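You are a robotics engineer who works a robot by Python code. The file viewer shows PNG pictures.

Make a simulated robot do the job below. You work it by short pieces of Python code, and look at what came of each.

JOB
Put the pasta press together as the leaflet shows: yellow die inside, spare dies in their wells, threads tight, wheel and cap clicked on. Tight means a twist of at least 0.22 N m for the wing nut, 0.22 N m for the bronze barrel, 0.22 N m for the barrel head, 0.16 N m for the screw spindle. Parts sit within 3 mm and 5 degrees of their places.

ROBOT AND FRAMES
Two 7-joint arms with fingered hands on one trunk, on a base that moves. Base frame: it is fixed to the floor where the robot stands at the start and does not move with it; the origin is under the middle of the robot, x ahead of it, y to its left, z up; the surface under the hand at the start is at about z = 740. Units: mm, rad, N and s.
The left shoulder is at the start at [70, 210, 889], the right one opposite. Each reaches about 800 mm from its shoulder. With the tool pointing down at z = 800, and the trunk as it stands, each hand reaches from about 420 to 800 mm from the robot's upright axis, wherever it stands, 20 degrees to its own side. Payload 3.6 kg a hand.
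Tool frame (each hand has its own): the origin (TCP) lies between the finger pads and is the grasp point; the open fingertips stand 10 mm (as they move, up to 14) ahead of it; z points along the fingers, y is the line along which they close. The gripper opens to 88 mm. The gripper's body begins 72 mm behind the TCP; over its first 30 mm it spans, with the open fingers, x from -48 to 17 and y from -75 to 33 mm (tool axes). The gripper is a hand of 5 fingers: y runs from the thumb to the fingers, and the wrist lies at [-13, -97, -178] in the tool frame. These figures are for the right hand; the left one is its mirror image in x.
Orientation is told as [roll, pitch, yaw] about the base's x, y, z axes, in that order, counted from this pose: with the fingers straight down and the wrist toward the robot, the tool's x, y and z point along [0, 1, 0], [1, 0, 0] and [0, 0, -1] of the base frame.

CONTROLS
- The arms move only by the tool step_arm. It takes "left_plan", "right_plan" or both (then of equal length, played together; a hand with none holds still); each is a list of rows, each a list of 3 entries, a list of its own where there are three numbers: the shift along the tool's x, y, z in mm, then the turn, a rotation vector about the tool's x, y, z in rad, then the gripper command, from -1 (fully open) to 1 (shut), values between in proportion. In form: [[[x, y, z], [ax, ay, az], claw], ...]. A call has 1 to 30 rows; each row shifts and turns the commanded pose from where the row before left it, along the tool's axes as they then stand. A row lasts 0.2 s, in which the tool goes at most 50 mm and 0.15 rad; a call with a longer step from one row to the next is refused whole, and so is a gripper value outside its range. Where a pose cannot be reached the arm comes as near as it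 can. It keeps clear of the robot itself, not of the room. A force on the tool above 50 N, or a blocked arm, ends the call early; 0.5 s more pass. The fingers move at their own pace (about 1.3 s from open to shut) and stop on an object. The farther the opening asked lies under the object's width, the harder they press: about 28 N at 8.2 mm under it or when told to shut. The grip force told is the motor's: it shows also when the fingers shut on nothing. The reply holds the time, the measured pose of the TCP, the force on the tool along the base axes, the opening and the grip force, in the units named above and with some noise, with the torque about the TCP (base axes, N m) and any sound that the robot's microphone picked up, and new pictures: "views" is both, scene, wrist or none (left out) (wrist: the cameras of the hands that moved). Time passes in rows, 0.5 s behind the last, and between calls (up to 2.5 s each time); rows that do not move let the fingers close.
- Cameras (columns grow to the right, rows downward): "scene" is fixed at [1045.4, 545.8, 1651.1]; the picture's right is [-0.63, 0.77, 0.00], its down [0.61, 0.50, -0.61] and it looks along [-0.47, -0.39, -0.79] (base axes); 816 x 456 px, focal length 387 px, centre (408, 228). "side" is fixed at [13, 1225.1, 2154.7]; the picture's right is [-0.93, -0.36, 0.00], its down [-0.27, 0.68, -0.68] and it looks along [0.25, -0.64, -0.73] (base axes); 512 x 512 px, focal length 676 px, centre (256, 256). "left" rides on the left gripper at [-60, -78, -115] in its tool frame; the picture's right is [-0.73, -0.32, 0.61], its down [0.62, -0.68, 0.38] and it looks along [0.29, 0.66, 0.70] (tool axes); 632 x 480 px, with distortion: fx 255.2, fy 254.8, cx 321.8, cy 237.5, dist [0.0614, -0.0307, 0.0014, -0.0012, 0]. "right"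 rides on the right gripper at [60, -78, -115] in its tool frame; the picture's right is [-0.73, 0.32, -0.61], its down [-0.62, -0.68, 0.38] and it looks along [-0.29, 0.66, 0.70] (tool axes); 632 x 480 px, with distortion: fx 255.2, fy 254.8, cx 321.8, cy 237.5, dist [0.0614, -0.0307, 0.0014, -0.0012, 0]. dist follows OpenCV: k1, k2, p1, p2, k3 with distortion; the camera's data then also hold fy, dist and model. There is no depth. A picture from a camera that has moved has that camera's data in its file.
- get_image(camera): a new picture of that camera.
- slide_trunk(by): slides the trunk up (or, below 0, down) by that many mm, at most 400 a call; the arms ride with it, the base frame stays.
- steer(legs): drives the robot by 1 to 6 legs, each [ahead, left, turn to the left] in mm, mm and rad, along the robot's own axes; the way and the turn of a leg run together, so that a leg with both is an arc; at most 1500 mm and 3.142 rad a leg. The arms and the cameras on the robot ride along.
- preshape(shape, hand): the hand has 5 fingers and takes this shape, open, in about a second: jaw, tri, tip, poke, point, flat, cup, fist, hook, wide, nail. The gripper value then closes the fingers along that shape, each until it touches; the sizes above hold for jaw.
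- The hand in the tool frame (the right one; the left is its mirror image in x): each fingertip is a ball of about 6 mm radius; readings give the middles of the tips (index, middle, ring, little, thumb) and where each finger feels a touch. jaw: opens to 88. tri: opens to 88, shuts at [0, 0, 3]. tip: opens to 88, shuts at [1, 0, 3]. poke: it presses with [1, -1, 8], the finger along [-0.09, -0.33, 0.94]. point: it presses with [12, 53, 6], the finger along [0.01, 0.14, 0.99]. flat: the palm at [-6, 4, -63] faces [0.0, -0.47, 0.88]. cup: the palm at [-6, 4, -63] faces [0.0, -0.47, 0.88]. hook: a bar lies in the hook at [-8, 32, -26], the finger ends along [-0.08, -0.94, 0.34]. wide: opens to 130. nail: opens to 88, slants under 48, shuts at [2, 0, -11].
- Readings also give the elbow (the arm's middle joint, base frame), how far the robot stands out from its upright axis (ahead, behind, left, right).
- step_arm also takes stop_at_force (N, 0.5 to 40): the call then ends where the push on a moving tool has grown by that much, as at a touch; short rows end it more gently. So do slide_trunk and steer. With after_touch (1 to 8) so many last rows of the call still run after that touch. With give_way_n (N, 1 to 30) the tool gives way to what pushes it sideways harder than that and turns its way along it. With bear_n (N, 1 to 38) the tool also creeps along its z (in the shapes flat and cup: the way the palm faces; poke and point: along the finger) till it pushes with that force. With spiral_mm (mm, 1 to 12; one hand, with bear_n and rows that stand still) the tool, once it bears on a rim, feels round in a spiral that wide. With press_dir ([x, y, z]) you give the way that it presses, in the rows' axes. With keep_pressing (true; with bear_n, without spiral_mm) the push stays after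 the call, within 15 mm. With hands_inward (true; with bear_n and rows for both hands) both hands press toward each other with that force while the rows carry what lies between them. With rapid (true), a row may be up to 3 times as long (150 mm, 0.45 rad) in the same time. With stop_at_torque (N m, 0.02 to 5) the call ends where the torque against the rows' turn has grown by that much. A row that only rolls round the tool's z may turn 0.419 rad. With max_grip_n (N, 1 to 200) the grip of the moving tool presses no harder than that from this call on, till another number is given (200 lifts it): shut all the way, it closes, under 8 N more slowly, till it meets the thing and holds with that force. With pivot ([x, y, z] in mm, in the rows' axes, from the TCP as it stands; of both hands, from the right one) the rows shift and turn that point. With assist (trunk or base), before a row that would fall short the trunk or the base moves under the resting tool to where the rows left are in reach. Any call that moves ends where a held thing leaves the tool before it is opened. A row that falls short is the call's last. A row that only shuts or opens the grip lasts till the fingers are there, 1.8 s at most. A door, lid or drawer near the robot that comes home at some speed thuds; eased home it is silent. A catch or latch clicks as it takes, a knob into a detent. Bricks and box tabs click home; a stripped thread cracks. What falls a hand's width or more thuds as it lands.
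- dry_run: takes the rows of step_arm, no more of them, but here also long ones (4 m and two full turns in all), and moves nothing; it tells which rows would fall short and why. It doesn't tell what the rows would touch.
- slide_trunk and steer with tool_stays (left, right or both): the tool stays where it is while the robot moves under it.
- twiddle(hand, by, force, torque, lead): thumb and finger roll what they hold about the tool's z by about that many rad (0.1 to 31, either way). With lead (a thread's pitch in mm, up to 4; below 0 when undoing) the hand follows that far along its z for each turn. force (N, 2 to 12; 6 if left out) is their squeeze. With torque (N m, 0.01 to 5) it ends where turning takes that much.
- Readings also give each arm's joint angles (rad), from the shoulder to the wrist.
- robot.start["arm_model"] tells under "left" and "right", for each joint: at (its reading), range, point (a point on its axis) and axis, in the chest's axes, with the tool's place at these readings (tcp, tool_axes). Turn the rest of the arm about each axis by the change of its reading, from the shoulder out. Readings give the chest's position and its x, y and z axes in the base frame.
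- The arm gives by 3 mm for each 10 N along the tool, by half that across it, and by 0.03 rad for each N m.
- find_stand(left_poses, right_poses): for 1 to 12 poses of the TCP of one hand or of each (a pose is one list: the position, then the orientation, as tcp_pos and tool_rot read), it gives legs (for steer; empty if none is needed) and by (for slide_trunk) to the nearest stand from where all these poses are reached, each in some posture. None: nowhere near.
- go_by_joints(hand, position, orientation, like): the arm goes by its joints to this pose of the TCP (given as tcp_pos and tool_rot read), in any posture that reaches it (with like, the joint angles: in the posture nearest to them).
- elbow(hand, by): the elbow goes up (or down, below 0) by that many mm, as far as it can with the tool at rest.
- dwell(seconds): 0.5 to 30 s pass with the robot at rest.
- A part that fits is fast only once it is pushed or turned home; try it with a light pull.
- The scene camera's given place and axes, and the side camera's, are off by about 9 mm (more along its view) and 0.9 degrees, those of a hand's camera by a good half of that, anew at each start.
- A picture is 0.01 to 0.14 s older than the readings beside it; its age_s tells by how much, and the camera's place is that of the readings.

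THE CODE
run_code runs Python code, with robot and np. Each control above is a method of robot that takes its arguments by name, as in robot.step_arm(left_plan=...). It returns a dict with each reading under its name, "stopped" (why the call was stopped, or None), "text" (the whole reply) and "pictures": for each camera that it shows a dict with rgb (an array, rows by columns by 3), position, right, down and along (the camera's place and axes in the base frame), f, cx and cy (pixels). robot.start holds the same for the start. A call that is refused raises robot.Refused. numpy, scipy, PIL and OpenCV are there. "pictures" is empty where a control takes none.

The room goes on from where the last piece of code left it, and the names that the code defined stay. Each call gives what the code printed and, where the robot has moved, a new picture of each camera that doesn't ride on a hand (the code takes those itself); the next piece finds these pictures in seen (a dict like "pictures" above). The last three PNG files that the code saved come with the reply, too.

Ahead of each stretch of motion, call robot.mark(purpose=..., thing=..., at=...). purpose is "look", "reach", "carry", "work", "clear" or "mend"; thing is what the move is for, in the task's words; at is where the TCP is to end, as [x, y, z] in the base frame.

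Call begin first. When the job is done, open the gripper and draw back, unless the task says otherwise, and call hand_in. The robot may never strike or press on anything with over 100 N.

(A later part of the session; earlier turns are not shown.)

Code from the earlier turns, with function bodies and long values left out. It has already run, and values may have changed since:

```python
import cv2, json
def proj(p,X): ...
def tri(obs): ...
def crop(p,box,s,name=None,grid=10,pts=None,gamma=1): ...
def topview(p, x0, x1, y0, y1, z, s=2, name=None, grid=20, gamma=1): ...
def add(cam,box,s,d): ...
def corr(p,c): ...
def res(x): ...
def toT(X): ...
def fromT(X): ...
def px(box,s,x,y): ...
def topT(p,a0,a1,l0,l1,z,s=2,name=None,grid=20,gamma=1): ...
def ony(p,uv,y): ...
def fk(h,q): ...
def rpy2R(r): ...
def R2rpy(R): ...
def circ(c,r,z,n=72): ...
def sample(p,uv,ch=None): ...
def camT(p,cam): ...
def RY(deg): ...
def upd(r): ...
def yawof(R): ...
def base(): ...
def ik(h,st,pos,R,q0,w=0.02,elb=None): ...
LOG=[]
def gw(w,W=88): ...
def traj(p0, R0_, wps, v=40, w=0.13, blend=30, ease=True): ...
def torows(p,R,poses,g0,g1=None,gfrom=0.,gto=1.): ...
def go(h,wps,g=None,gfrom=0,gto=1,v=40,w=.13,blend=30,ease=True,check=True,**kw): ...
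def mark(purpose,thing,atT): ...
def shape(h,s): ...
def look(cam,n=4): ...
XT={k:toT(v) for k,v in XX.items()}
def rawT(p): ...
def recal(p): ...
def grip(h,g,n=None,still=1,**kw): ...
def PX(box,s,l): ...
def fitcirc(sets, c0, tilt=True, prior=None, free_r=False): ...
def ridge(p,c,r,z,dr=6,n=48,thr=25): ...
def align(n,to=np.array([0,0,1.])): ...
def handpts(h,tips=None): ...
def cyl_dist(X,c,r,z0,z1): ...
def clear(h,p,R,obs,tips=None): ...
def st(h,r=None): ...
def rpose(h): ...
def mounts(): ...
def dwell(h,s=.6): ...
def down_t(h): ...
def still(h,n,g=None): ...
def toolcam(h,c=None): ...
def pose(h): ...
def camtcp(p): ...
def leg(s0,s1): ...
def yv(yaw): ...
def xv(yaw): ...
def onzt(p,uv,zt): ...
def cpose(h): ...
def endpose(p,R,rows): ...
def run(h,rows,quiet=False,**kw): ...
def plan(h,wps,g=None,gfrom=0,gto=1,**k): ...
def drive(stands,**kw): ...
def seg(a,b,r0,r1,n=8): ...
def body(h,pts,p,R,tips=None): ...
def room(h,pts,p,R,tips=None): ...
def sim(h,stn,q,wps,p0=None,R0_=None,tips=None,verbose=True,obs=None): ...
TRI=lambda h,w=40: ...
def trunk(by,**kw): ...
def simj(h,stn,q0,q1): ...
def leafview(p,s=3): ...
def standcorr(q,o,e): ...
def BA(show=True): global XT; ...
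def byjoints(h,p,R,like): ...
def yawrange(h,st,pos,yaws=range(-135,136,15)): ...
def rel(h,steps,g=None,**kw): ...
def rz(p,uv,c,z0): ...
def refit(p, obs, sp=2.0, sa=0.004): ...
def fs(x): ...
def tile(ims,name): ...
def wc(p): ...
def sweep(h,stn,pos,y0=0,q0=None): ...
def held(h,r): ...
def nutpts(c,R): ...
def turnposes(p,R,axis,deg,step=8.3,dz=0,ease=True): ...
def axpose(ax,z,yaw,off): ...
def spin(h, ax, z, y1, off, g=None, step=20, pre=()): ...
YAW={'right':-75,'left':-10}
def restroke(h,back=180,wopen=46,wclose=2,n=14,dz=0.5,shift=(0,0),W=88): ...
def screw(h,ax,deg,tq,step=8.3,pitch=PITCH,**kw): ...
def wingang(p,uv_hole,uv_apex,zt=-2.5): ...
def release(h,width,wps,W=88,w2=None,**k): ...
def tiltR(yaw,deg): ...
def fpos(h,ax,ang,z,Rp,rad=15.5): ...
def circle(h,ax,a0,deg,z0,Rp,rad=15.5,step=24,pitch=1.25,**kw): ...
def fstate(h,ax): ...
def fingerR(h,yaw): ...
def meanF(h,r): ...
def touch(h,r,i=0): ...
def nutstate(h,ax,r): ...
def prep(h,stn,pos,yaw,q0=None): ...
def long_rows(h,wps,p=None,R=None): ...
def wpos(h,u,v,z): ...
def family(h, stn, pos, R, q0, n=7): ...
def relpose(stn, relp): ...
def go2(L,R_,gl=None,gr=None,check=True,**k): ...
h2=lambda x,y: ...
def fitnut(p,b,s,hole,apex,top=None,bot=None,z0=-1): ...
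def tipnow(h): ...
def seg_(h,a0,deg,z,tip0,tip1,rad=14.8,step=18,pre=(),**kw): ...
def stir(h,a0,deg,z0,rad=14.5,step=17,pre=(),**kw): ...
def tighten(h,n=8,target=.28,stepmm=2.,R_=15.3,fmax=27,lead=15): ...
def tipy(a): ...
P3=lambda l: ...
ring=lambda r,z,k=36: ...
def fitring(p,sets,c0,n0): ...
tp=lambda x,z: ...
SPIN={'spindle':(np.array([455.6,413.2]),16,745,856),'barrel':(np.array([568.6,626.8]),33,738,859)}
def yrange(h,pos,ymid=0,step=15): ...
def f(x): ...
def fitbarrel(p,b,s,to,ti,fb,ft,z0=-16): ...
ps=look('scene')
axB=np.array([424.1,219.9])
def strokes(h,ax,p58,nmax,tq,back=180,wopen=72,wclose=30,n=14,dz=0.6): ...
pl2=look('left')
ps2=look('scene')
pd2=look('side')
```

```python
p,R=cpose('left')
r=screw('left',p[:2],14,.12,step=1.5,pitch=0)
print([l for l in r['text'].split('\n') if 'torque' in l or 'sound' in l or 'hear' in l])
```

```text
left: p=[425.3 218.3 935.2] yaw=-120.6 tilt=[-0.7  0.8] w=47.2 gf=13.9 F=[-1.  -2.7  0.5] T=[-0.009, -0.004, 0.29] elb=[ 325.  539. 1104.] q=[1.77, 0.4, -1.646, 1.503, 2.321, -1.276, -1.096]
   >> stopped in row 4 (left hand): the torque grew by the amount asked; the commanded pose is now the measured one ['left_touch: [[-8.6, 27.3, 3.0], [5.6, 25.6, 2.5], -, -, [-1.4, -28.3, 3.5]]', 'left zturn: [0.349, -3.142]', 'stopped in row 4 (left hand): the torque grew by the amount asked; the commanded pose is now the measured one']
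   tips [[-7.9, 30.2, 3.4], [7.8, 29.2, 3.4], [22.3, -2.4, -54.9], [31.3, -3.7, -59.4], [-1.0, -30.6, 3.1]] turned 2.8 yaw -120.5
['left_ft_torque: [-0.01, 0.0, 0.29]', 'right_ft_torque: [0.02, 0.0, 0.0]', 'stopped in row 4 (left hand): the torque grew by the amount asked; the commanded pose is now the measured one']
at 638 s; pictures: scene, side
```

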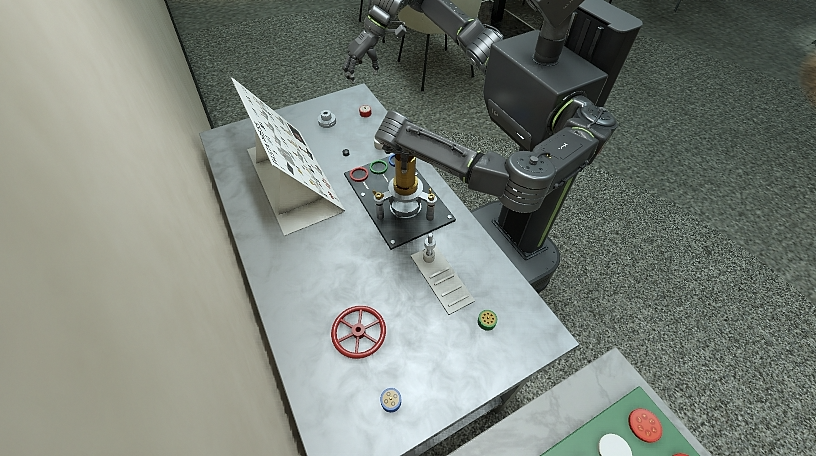

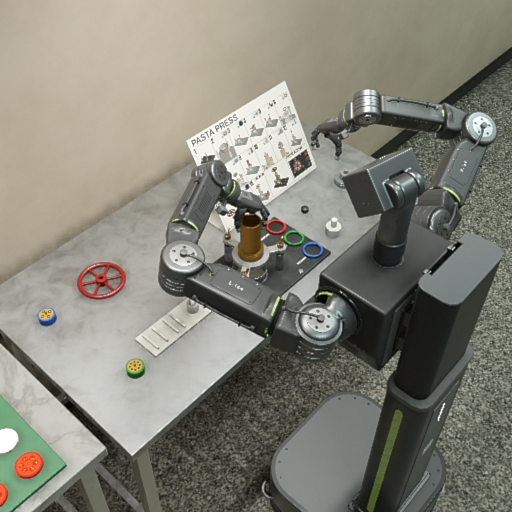

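```python
pr=look('right',6)
tile([crop(pr,(145,340,215,410),10,grid=10),crop(pr,(295,335,365,405),10)],'a.png')
print(len(LOG))
```

```text
156
at 638 s; pictures: a.png
```

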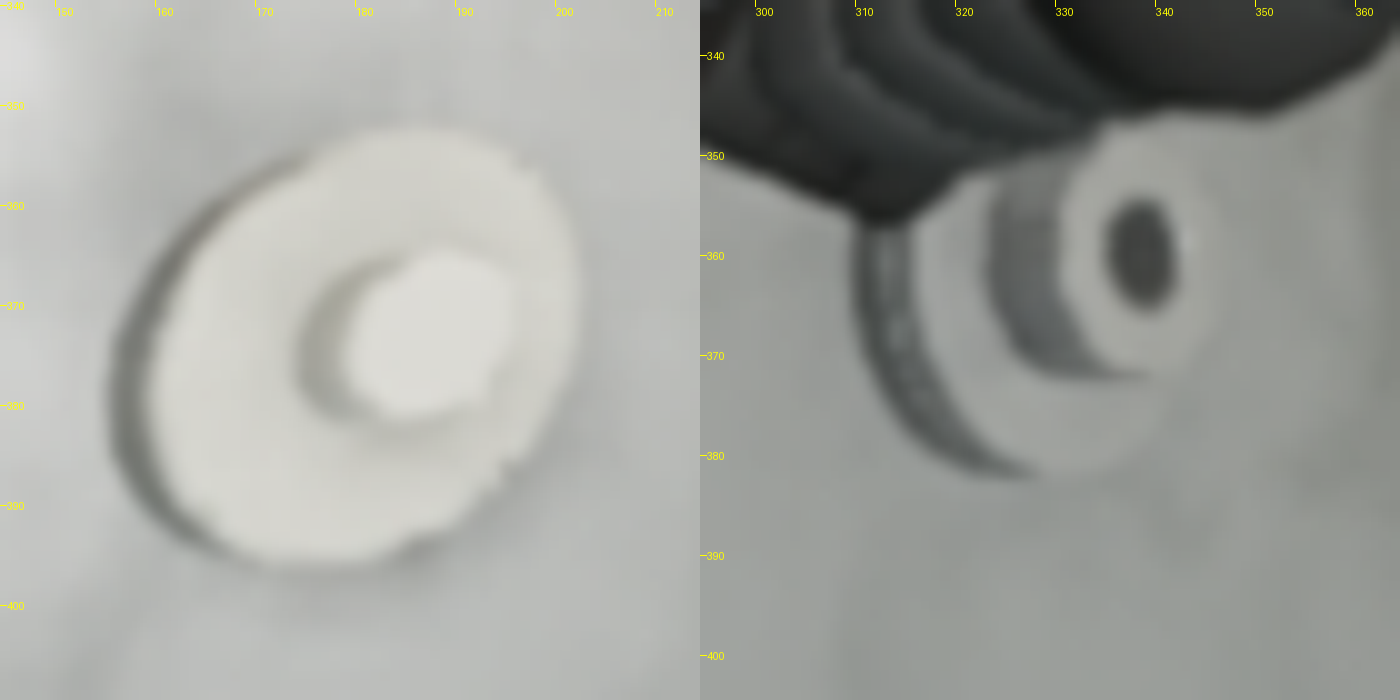

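```python
box=(145,340,215,410)
body=PX(box,10,[(420,128),(500,148),(560,205),(584,300),(565,400),(500,490),(430,545),(330,572),(240,555),(175,500),(147,410),(165,310),(230,215),(320,152)])
stem=PX(box,10,[(440,248),(495,265),(514,320),(490,385),(415,418),(360,398),(344,350),(370,285)])
for z in (765,770,775): fitcirc([(pr,body,22,0)],[367,-75,z],tilt=False,prior=.01,free_r=True)
fitcirc([(pr,stem,8,0)],[367,-75,795.6],tilt=False,prior=.01,free_r=True)
# find leaflet pictures in LOG
best=[]
for i,p in enumerate(LOG):
    try:
        uv=proj(p,np.array([XT['UL'],XT['UR'],XT['LL'],XT['UR']+XT['LL']-XT['UL']]))
        d=((np.array([XT['UL'],XT['UR'],XT['LL']])-p['position'])@p['along']).min()
        H,W=p['rgb'].shape[:2]
        area=cv2.contourArea(uv[[0,1,3,2]].astype(np.float32))
        c=uv.mean(0)
        if d>0 and 0<c[0]<W and 0<c[1]<H: best.append((round(area),i,p['t']))
    except Exception as e: pass
best.sort(reverse=True); print(best[:15])
tile([crop(ps2,(362,128,396,156),18,grid=5),crop(pd2,(315,205,352,245),14,grid=5)],'a.png')
```

```text
centre [367.43 -75.83 765.  ] tilt deg [0. 0.] dr [1.55] rms 0.21
centre [366.89 -74.88 770.  ] tilt deg [0. 0.] dr [1.24] rms 0.2
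centre [366.35 -73.93 775.  ] tilt deg [0. 0.] dr [0.94] rms 0.2
centre [367.24 -74.48 795.6 ] tilt deg [0. 0.] dr [0.64] rms 0.19
[(209896, 32, 104.7), (170022, 24, 60.2), (100467, 23, 58.1), (70512, 111, 439.6), (69205, 39, 131.7), (68819, 112, 445.1), (68423, 124, 483.8), (68276, 108, 431.8), (67889, 35, 126.4), (67864, 123, 481.6), (67560, 97, 389.7), (66998, 115, 459.2), (66979, 104, 422.4), (66425, 142, 554.3), (66150, 34, 123.5)]
at 638 s; pictures: a.png
```

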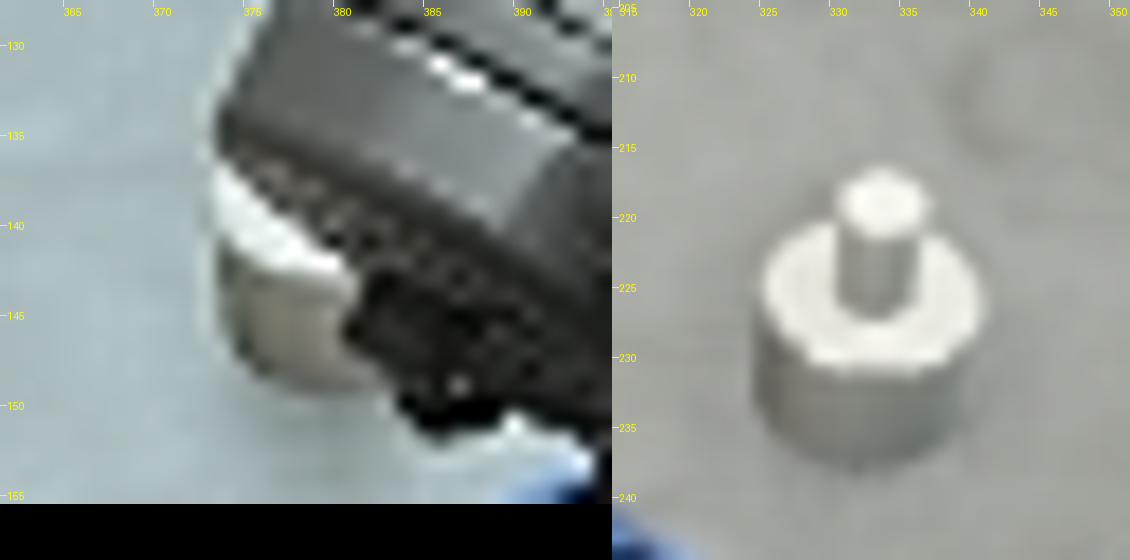

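```python
for k,i in enumerate((32,24,111)):
    im=leafview(LOG[i],4); im=im.crop((0,500,1680,1200)); im.save(f'l{k}.png')
```

```text
at 638 s; pictures: l0.png, l1.png, l2.png
```

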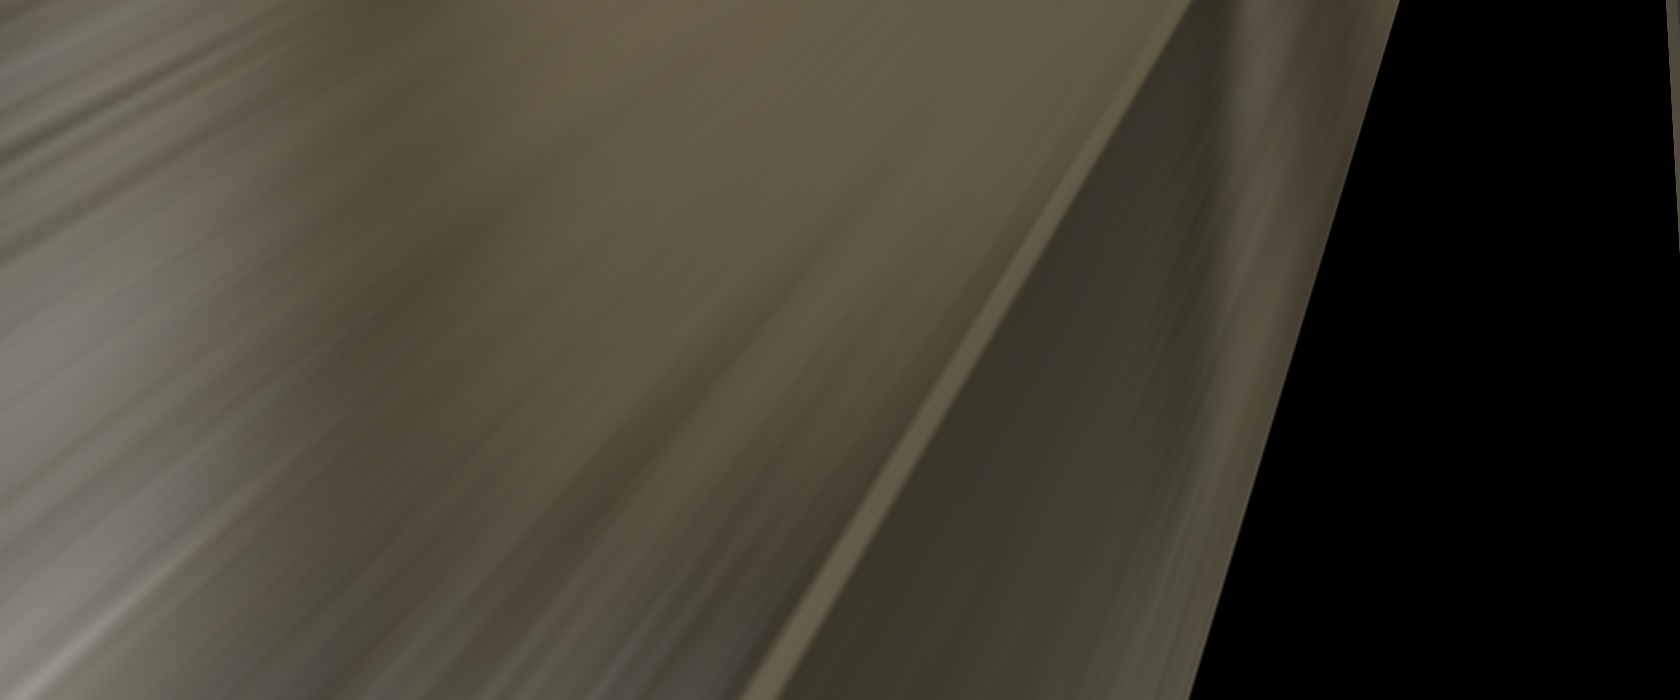

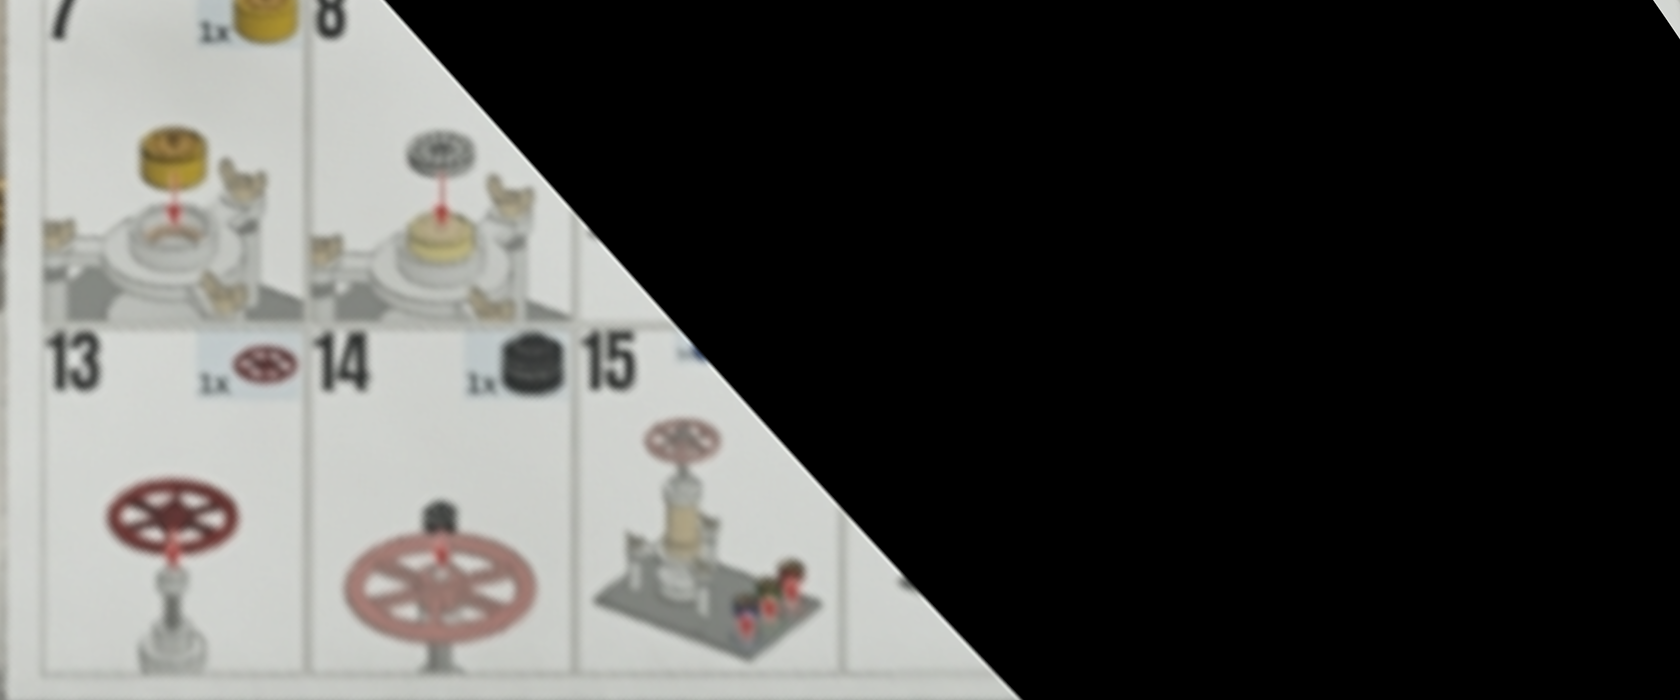

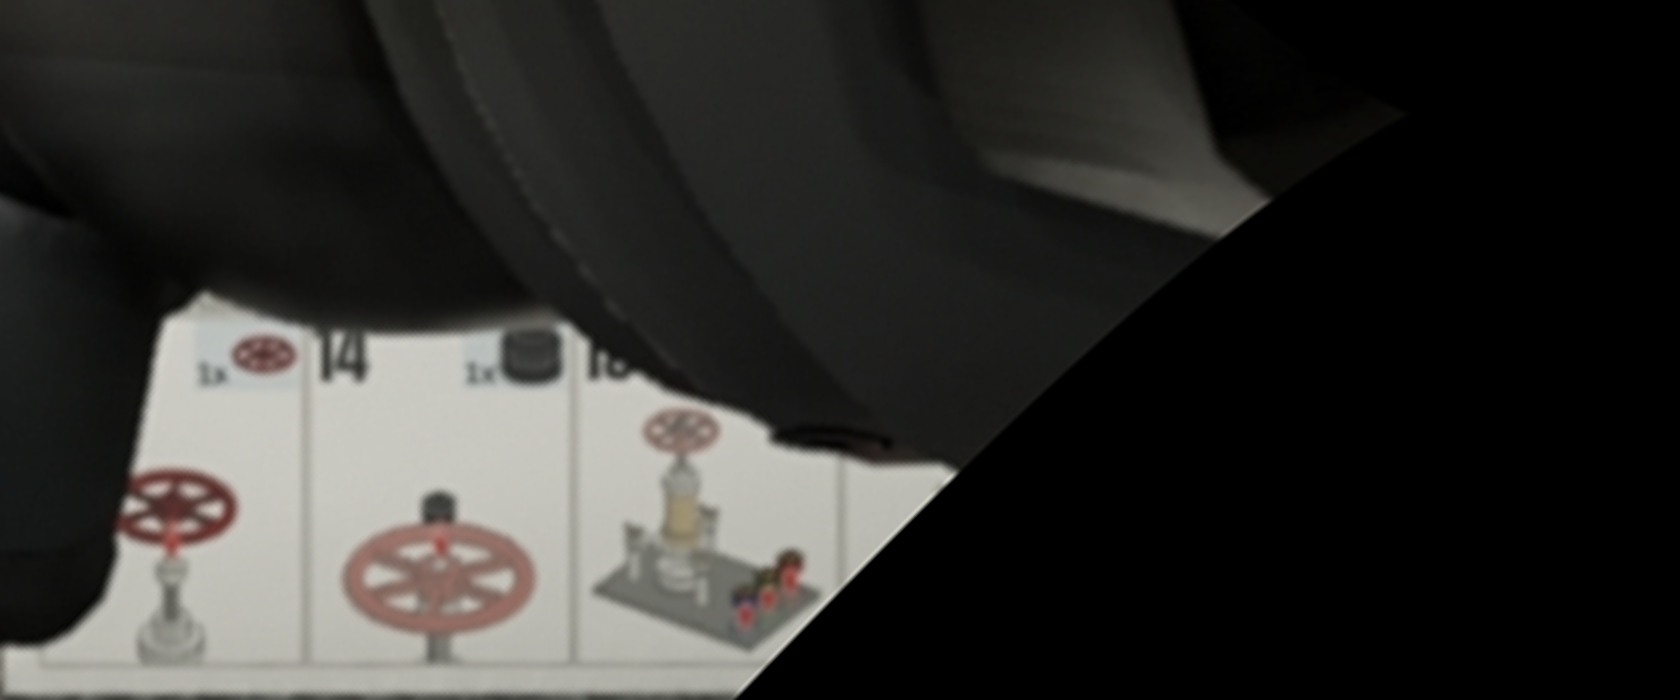

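```python
UL,UR,LL_=XT['UL'],XT['UR'],XT['LL']
def lp(u,v): return UL+u*(UR-UL)+v*(LL_-UL)
Q=np.array([lp(.5,.40),lp(.98,.40),lp(.98,.69),lp(.5,.69)])
res=[]
for i,p in enumerate(LOG):
    d=((Q-p['position'])@p['along']).min()
    if d<=0: continue
    uv=proj(p,Q); H,W=p['rgb'].shape[:2]
    if (uv<0).any() or (uv[:,0]>W).any() or (uv[:,1]>H).any(): continue
    n=np.cross(UR-UL,LL_-UL)
    im=np.asarray(leafview(p,1))[120:207,210:412]
    res.append((round(cv2.contourArea(uv.astype(np.float32))),round(float((im.mean(2)>130).mean()),2),i))
res=[x for x in res if x[1]>.6]; res.sort(reverse=True); print(res[:10])
for k,(a,b,i) in enumerate(res[:3]):
    leafview(LOG[i],5).crop((650,560,2100,1500)).save(f'l{k}.png')
```

```text
[(11361, 0.91, 97), (4101, 0.97, 131), (4030, 0.97, 130), (3884, 0.97, 132), (3562, 0.98, 129), (3475, 0.97, 128), (1844, 0.82, 84), (1748, 0.9, 79), (1745, 0.99, 83), (1720, 0.95, 82)]
at 638 s; pictures: l0.png, l1.png, l2.png
```

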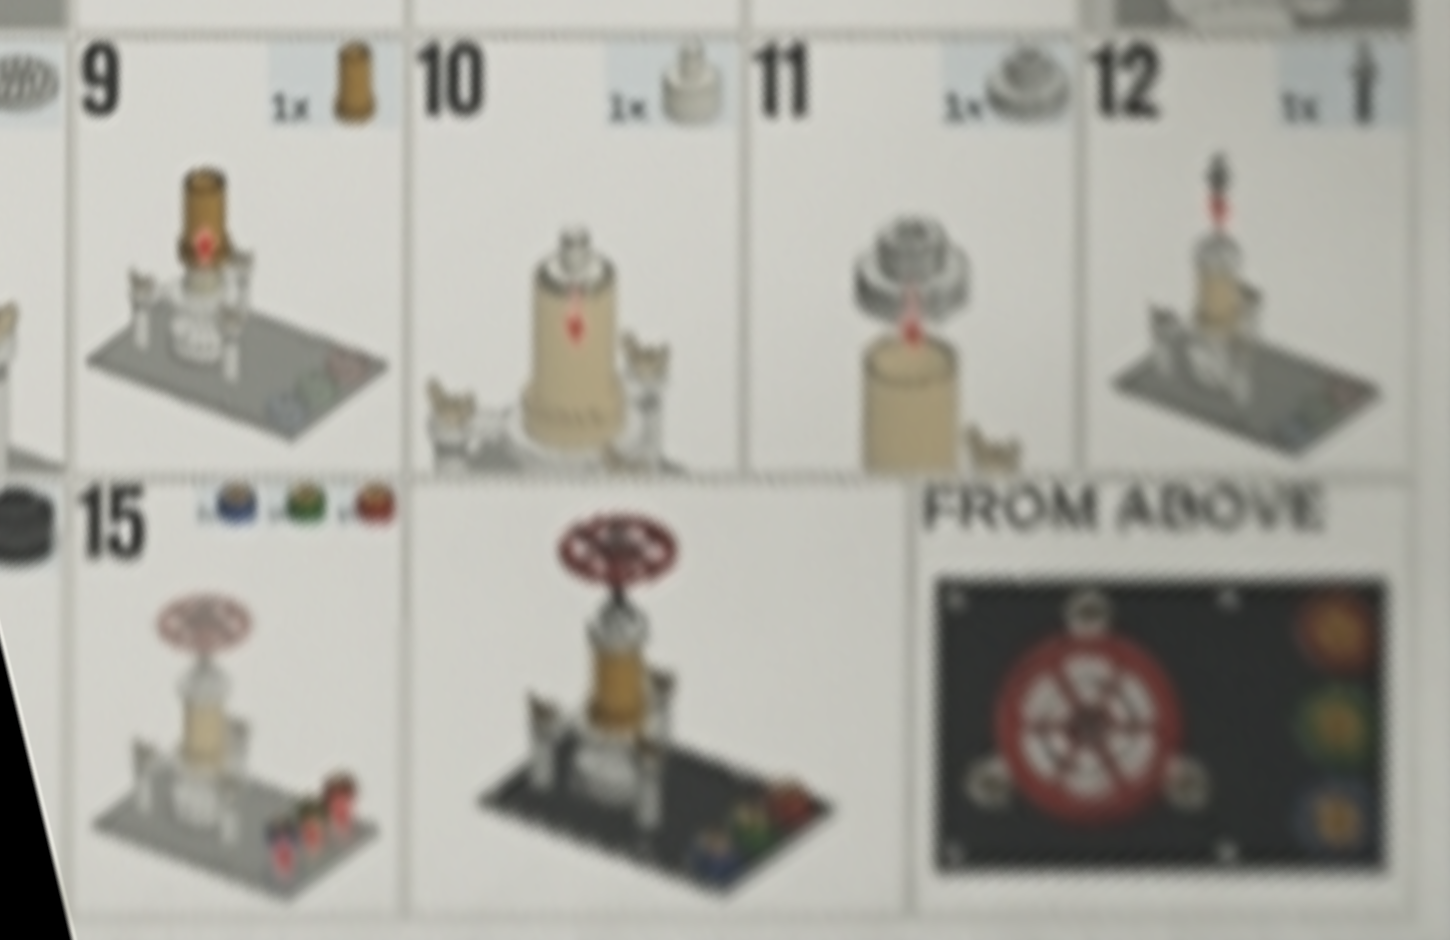

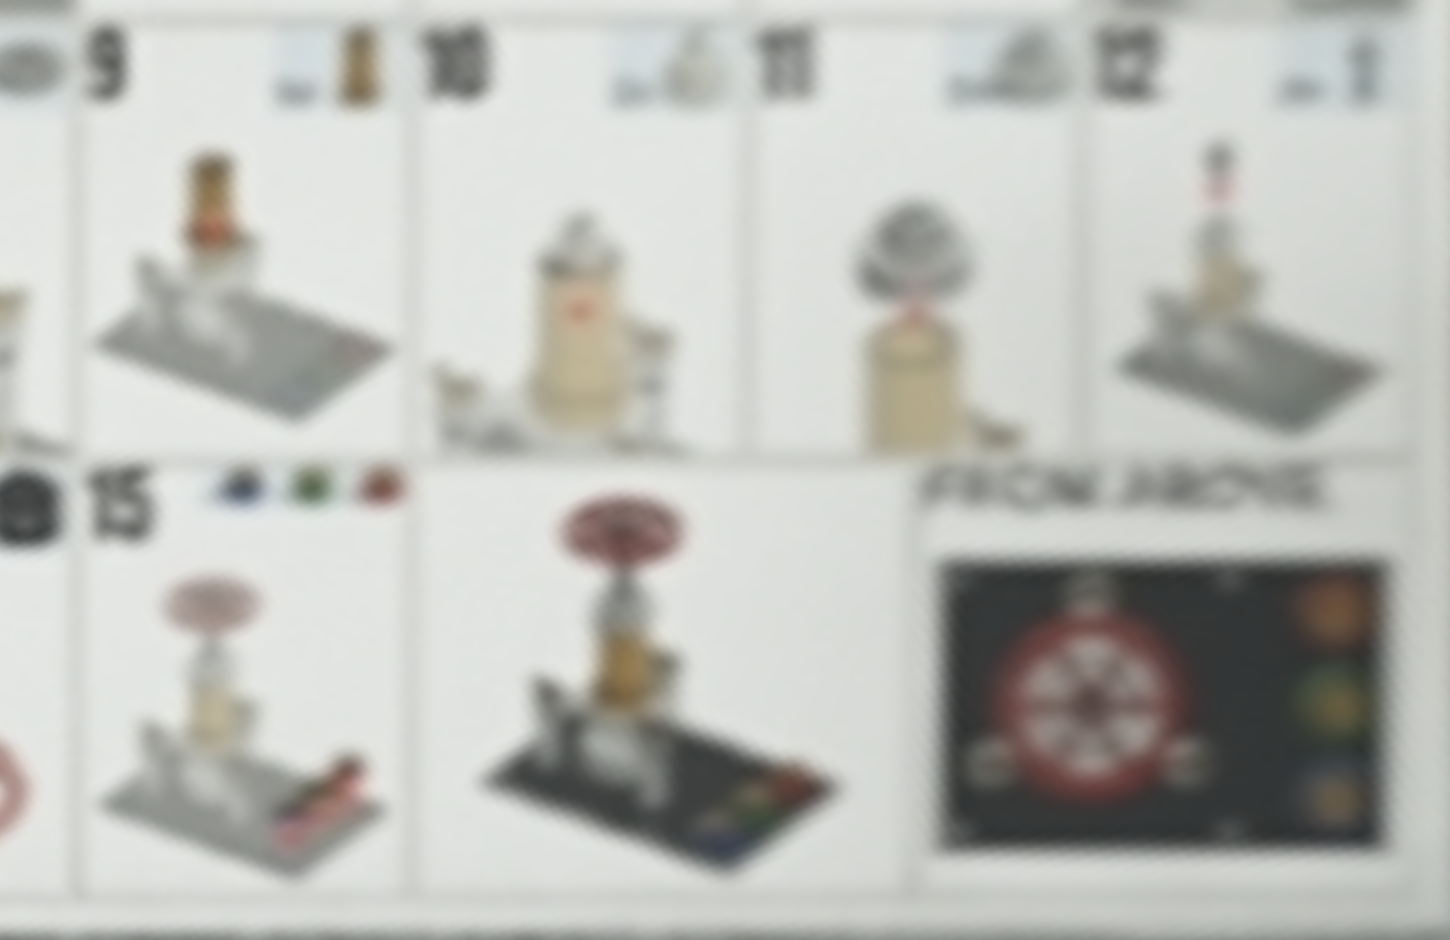

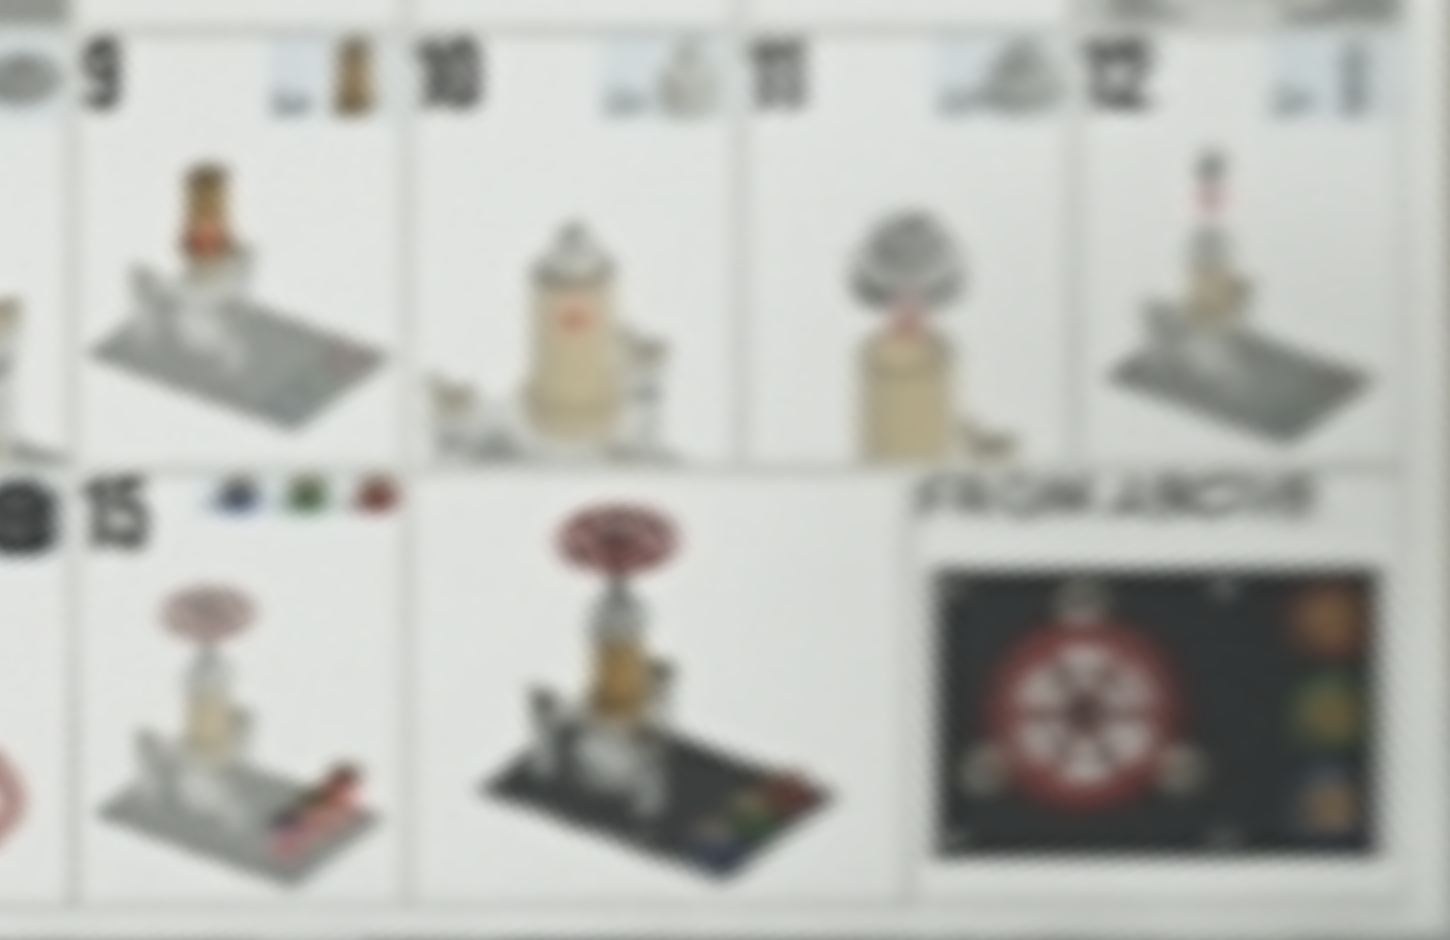

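```python
print(robot.dry_run(right_plan=long_rows('right',[((367.2,-75,840),30),((367.2,-75,790.5),30),((375,-60,1000),35),((425,220,1030),60),((425,220,960),60)]))['text'])
print(robot.dry_run(left_plan=long_rows('left',[((425,219,995),-120),((455,413,1000),-90),((455,413,840),-60)]))['text'])
print('right yaw range at press', yrange('right',(425,220,975),60))
print('right yaw range at head', yrange('right',(484,-285,760),30))
print(SPIN)
```

```text
right hand would fall short: row 4 (row 4: the arm would meet the other arm; short by 12.0 mm and 0.017 rad; another posture of the arm reaches the last pose; with assist the robot looks for a place from which the rows are in reach)
right fingertips at the last pose, as now bent (base frame): [[497.0, 77.0, 956.0], [507.0, 64.0, 956.0], [483.0, 29.0, 1006.0], [488.0, 20.0, 1011.0], [447.0, 25.0, 956.0]]
every row is in reach
left fingertips at the last pose, as now bent (base frame): [[573.0, 186.0, 836.0], [587.0, 189.0, 837.0], [598.0, 222.0, 895.0], [607.0, 225.0, 899.0], [571.0, 247.0, 836.0]]
right yaw range at press [135, -45]
right yaw range at head [60, -120]
{'spindle': (array([455.6, 413.2]), 16, 745, 856), 'barrel': (array([568.6, 626.8]), 33, 738, 859)}
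at 638 s; pictures: scene, side
```

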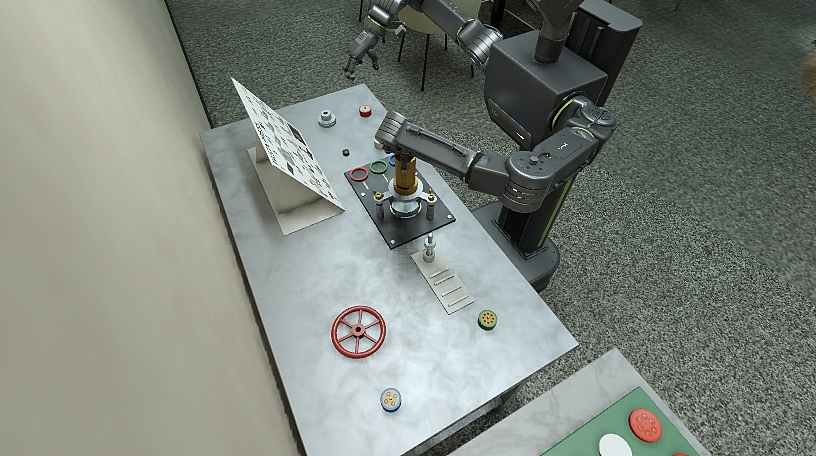

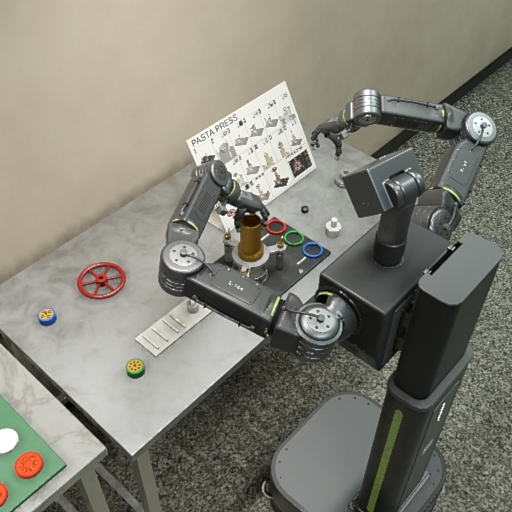

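```python
p,R=cpose('left')
mark('clear','bronze barrel',[455,413,985])
r=run('left',still('left',1,gw(72)),quiet=True)
mark('reach','white piston',[367.2,-75,830])
r=go2([((p[0],p[1],1000),yawof(R)),((455,413,985),-90)],[((367.2,-75,880),30),((367.2,-75,830),30)],gl=gw(66),gr=gw(40),blend=25,v=38)
YAW['left']=-90
pr=look('right'); pl=look('left')
tile([crop(pr,(200,215,360,375),5,pts=np.r_[proj(pr,circ((367.1,-74.8),8.6,795.6,24)),proj(pr,circ((367.1,-74.8),23.2,770,36))]),crop(pl,(0,0,632,480),1,grid=50)],'a.png')
```

```text
left: p=[454.3 413.6 985.2] yaw=-90.5 tilt=[ 0.1 -0.2] w=68.8 gf=0.1 F=[-0.6 -0.4 -1. ] T=[0.011, 0.026, -0.04] elb=[ 229.  675. 1113.] q=[1.897, 0.941, -1.665, 1.649, 2.274, -1.302, -0.902]
   >> None ['left zturn: [0.349, -2.967]', 'right zturn: [1.047, -1.92]']
right: p=[365.6 -74.8 830.5] yaw=30.1 tilt=[-0.2  0.3] w=40.1 gf=0.0 F=[-0.1  0.4 -0.1] T=[0.007, -0.019, 0.01] elb=[  32. -286. 1025.] q=[2.091, 1.707, -2.215, 2.307, 1.353, -0.878, 0.141]
   >> None ['left zturn: [0.349, -2.967]', 'right zturn: [1.047, -1.92]']
at 642 s; pictures: scene, side, a.png
```

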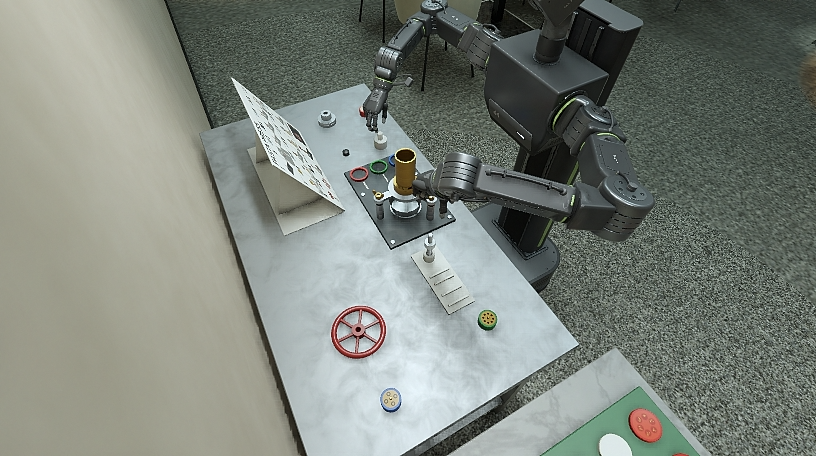

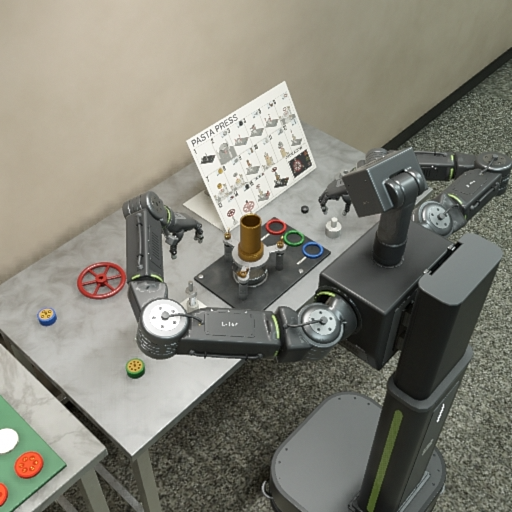

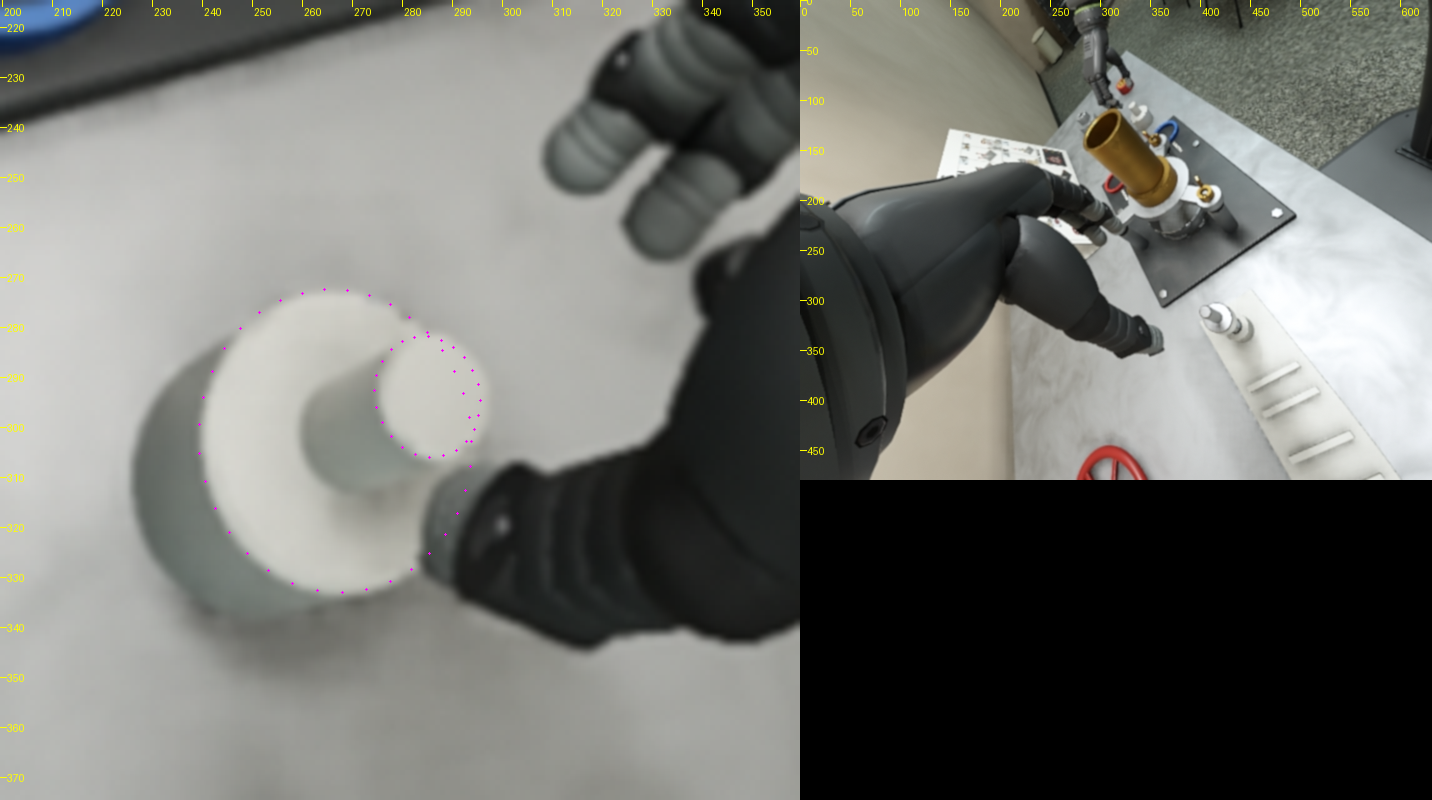

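```python
mark('reach','white piston',[365.8,-75.6,791])
r=go('right',[((366.3,-75.6,791.3),30)],g=gw(34),v=22)
r=grip('right',gw(0),12,still=2)
pr=look('right')
tile([crop(pr,(220,205,380,365),5),crop(pl,(270,95,390,215),6)],'a.png')
```

```text
right: p=[366.4 -75.9 790.9] yaw=30.1 tilt=[0.2 0.1] w=35.6 gf=0.0 F=[-0.2  0.  -0.2] T=[0.017, -0.015, -0.01] elb=[  41. -282. 1028.] q=[2.005, 1.679, -2.286, 2.278, 1.241, -0.742, 0.175]
   >> None ['right zturn: [1.222, -2.094]']
right: p=[366.2 -76.2 790.9] yaw=30.1 tilt=[0.3 0.1] w=9.9 gf=8.5 F=[-0.1 -0.8 -0.3] T=[0.033, -0.03, -0.01] elb=[  40. -284. 1027.] q=[2.005, 1.681, -2.286, 2.278, 1.241, -0.742, 0.175]
   >> None ['right_mean force: [-0.08, 0.07, 0.21]', 'right_touch: [[6.1, 7.0, 3.8], [-4.8, 5.5, 2.6], -, -, [-0.2, -9.6, 1.3]]', 'right zturn: [1.222, -2.094]']
   tips [[7.2, 9.9, 4.4], [-7.3, 9.6, 3.2], [-20.7, -5.8, -49.5], [-30.0, -7.1, -53.5], [0.2, -13.3, 1.8]]
at 645 s; pictures: scene, side, a.png
```

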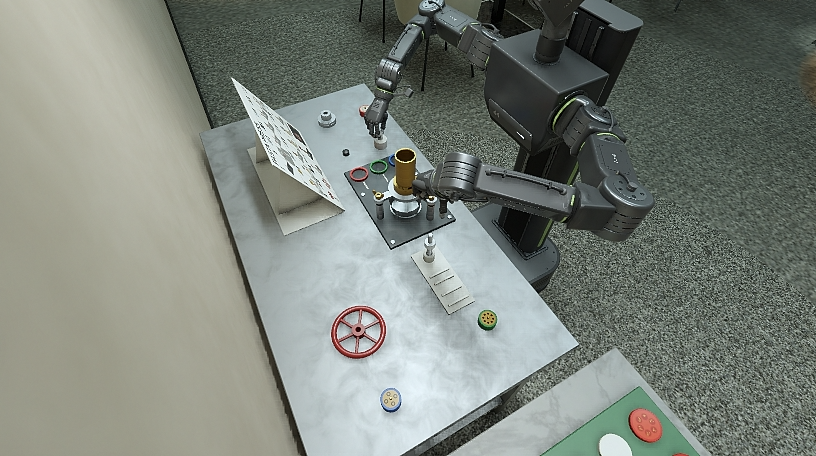

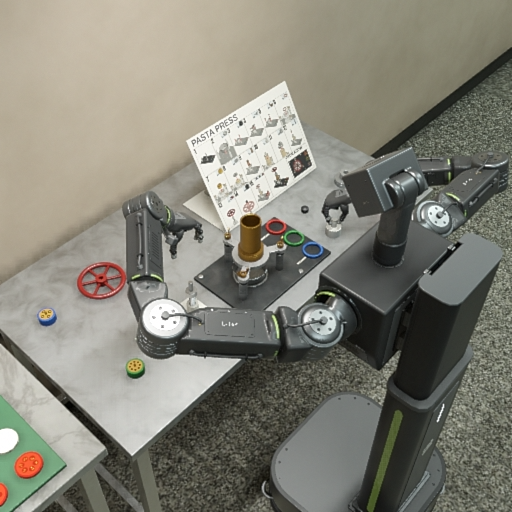

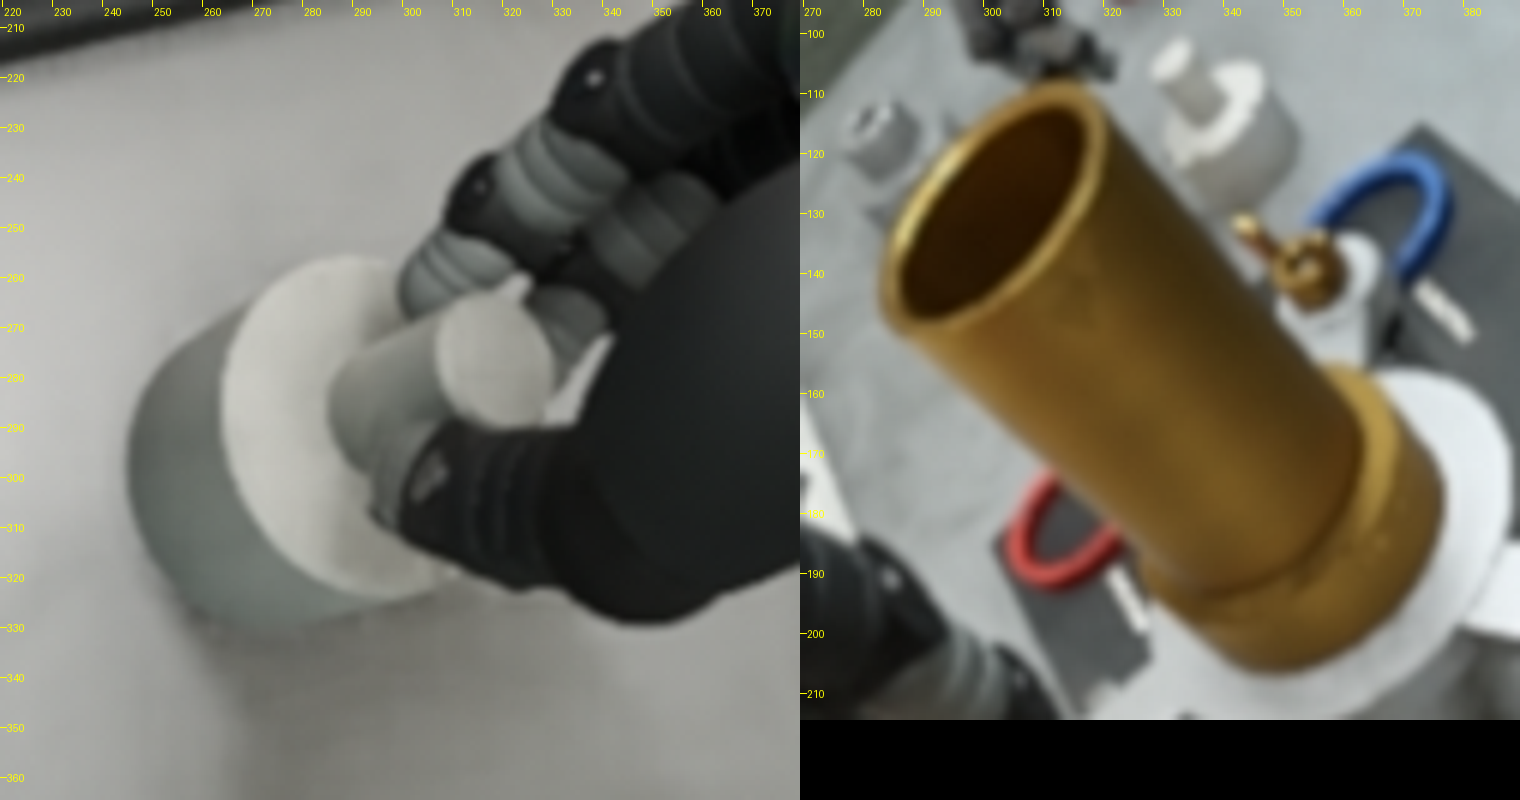

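```python
pP0=pr
mark('carry','white piston',[425,220,962])
r=go('right',[((366.2,-76,850),30),((398,80,1036),48),((425,219.5,1034),60),((425,219.5,1018),60)],blend=40,v=38)
pr=look('right',6); pl=look('left',6)
tile([crop(pr,(195,225,345,375),5),crop(pl,(245,65,345,165),7)],'a.png')
```

```text
right: p=[ 426.1  219.3 1016.7] yaw=59.8 tilt=[-0.1 -0.1] w=8.3 gf=11.9 F=[ 0.5 -0.  -0.3] T=[0.028, 0.011, 0.02] elb=[ 267. -140. 1186.] q=[2.135, 0.653, -1.77, 1.927, 1.89, -0.934, 0.243]
   >> None ['right_touch: [[5.5, 7.1, 3.9], [-5.1, 5.8, 2.9], -, -, [-0.1, -9.0, 2.9]]', 'right zturn: [2.269, -1.222]']
at 649 s; pictures: scene, side, a.png
```

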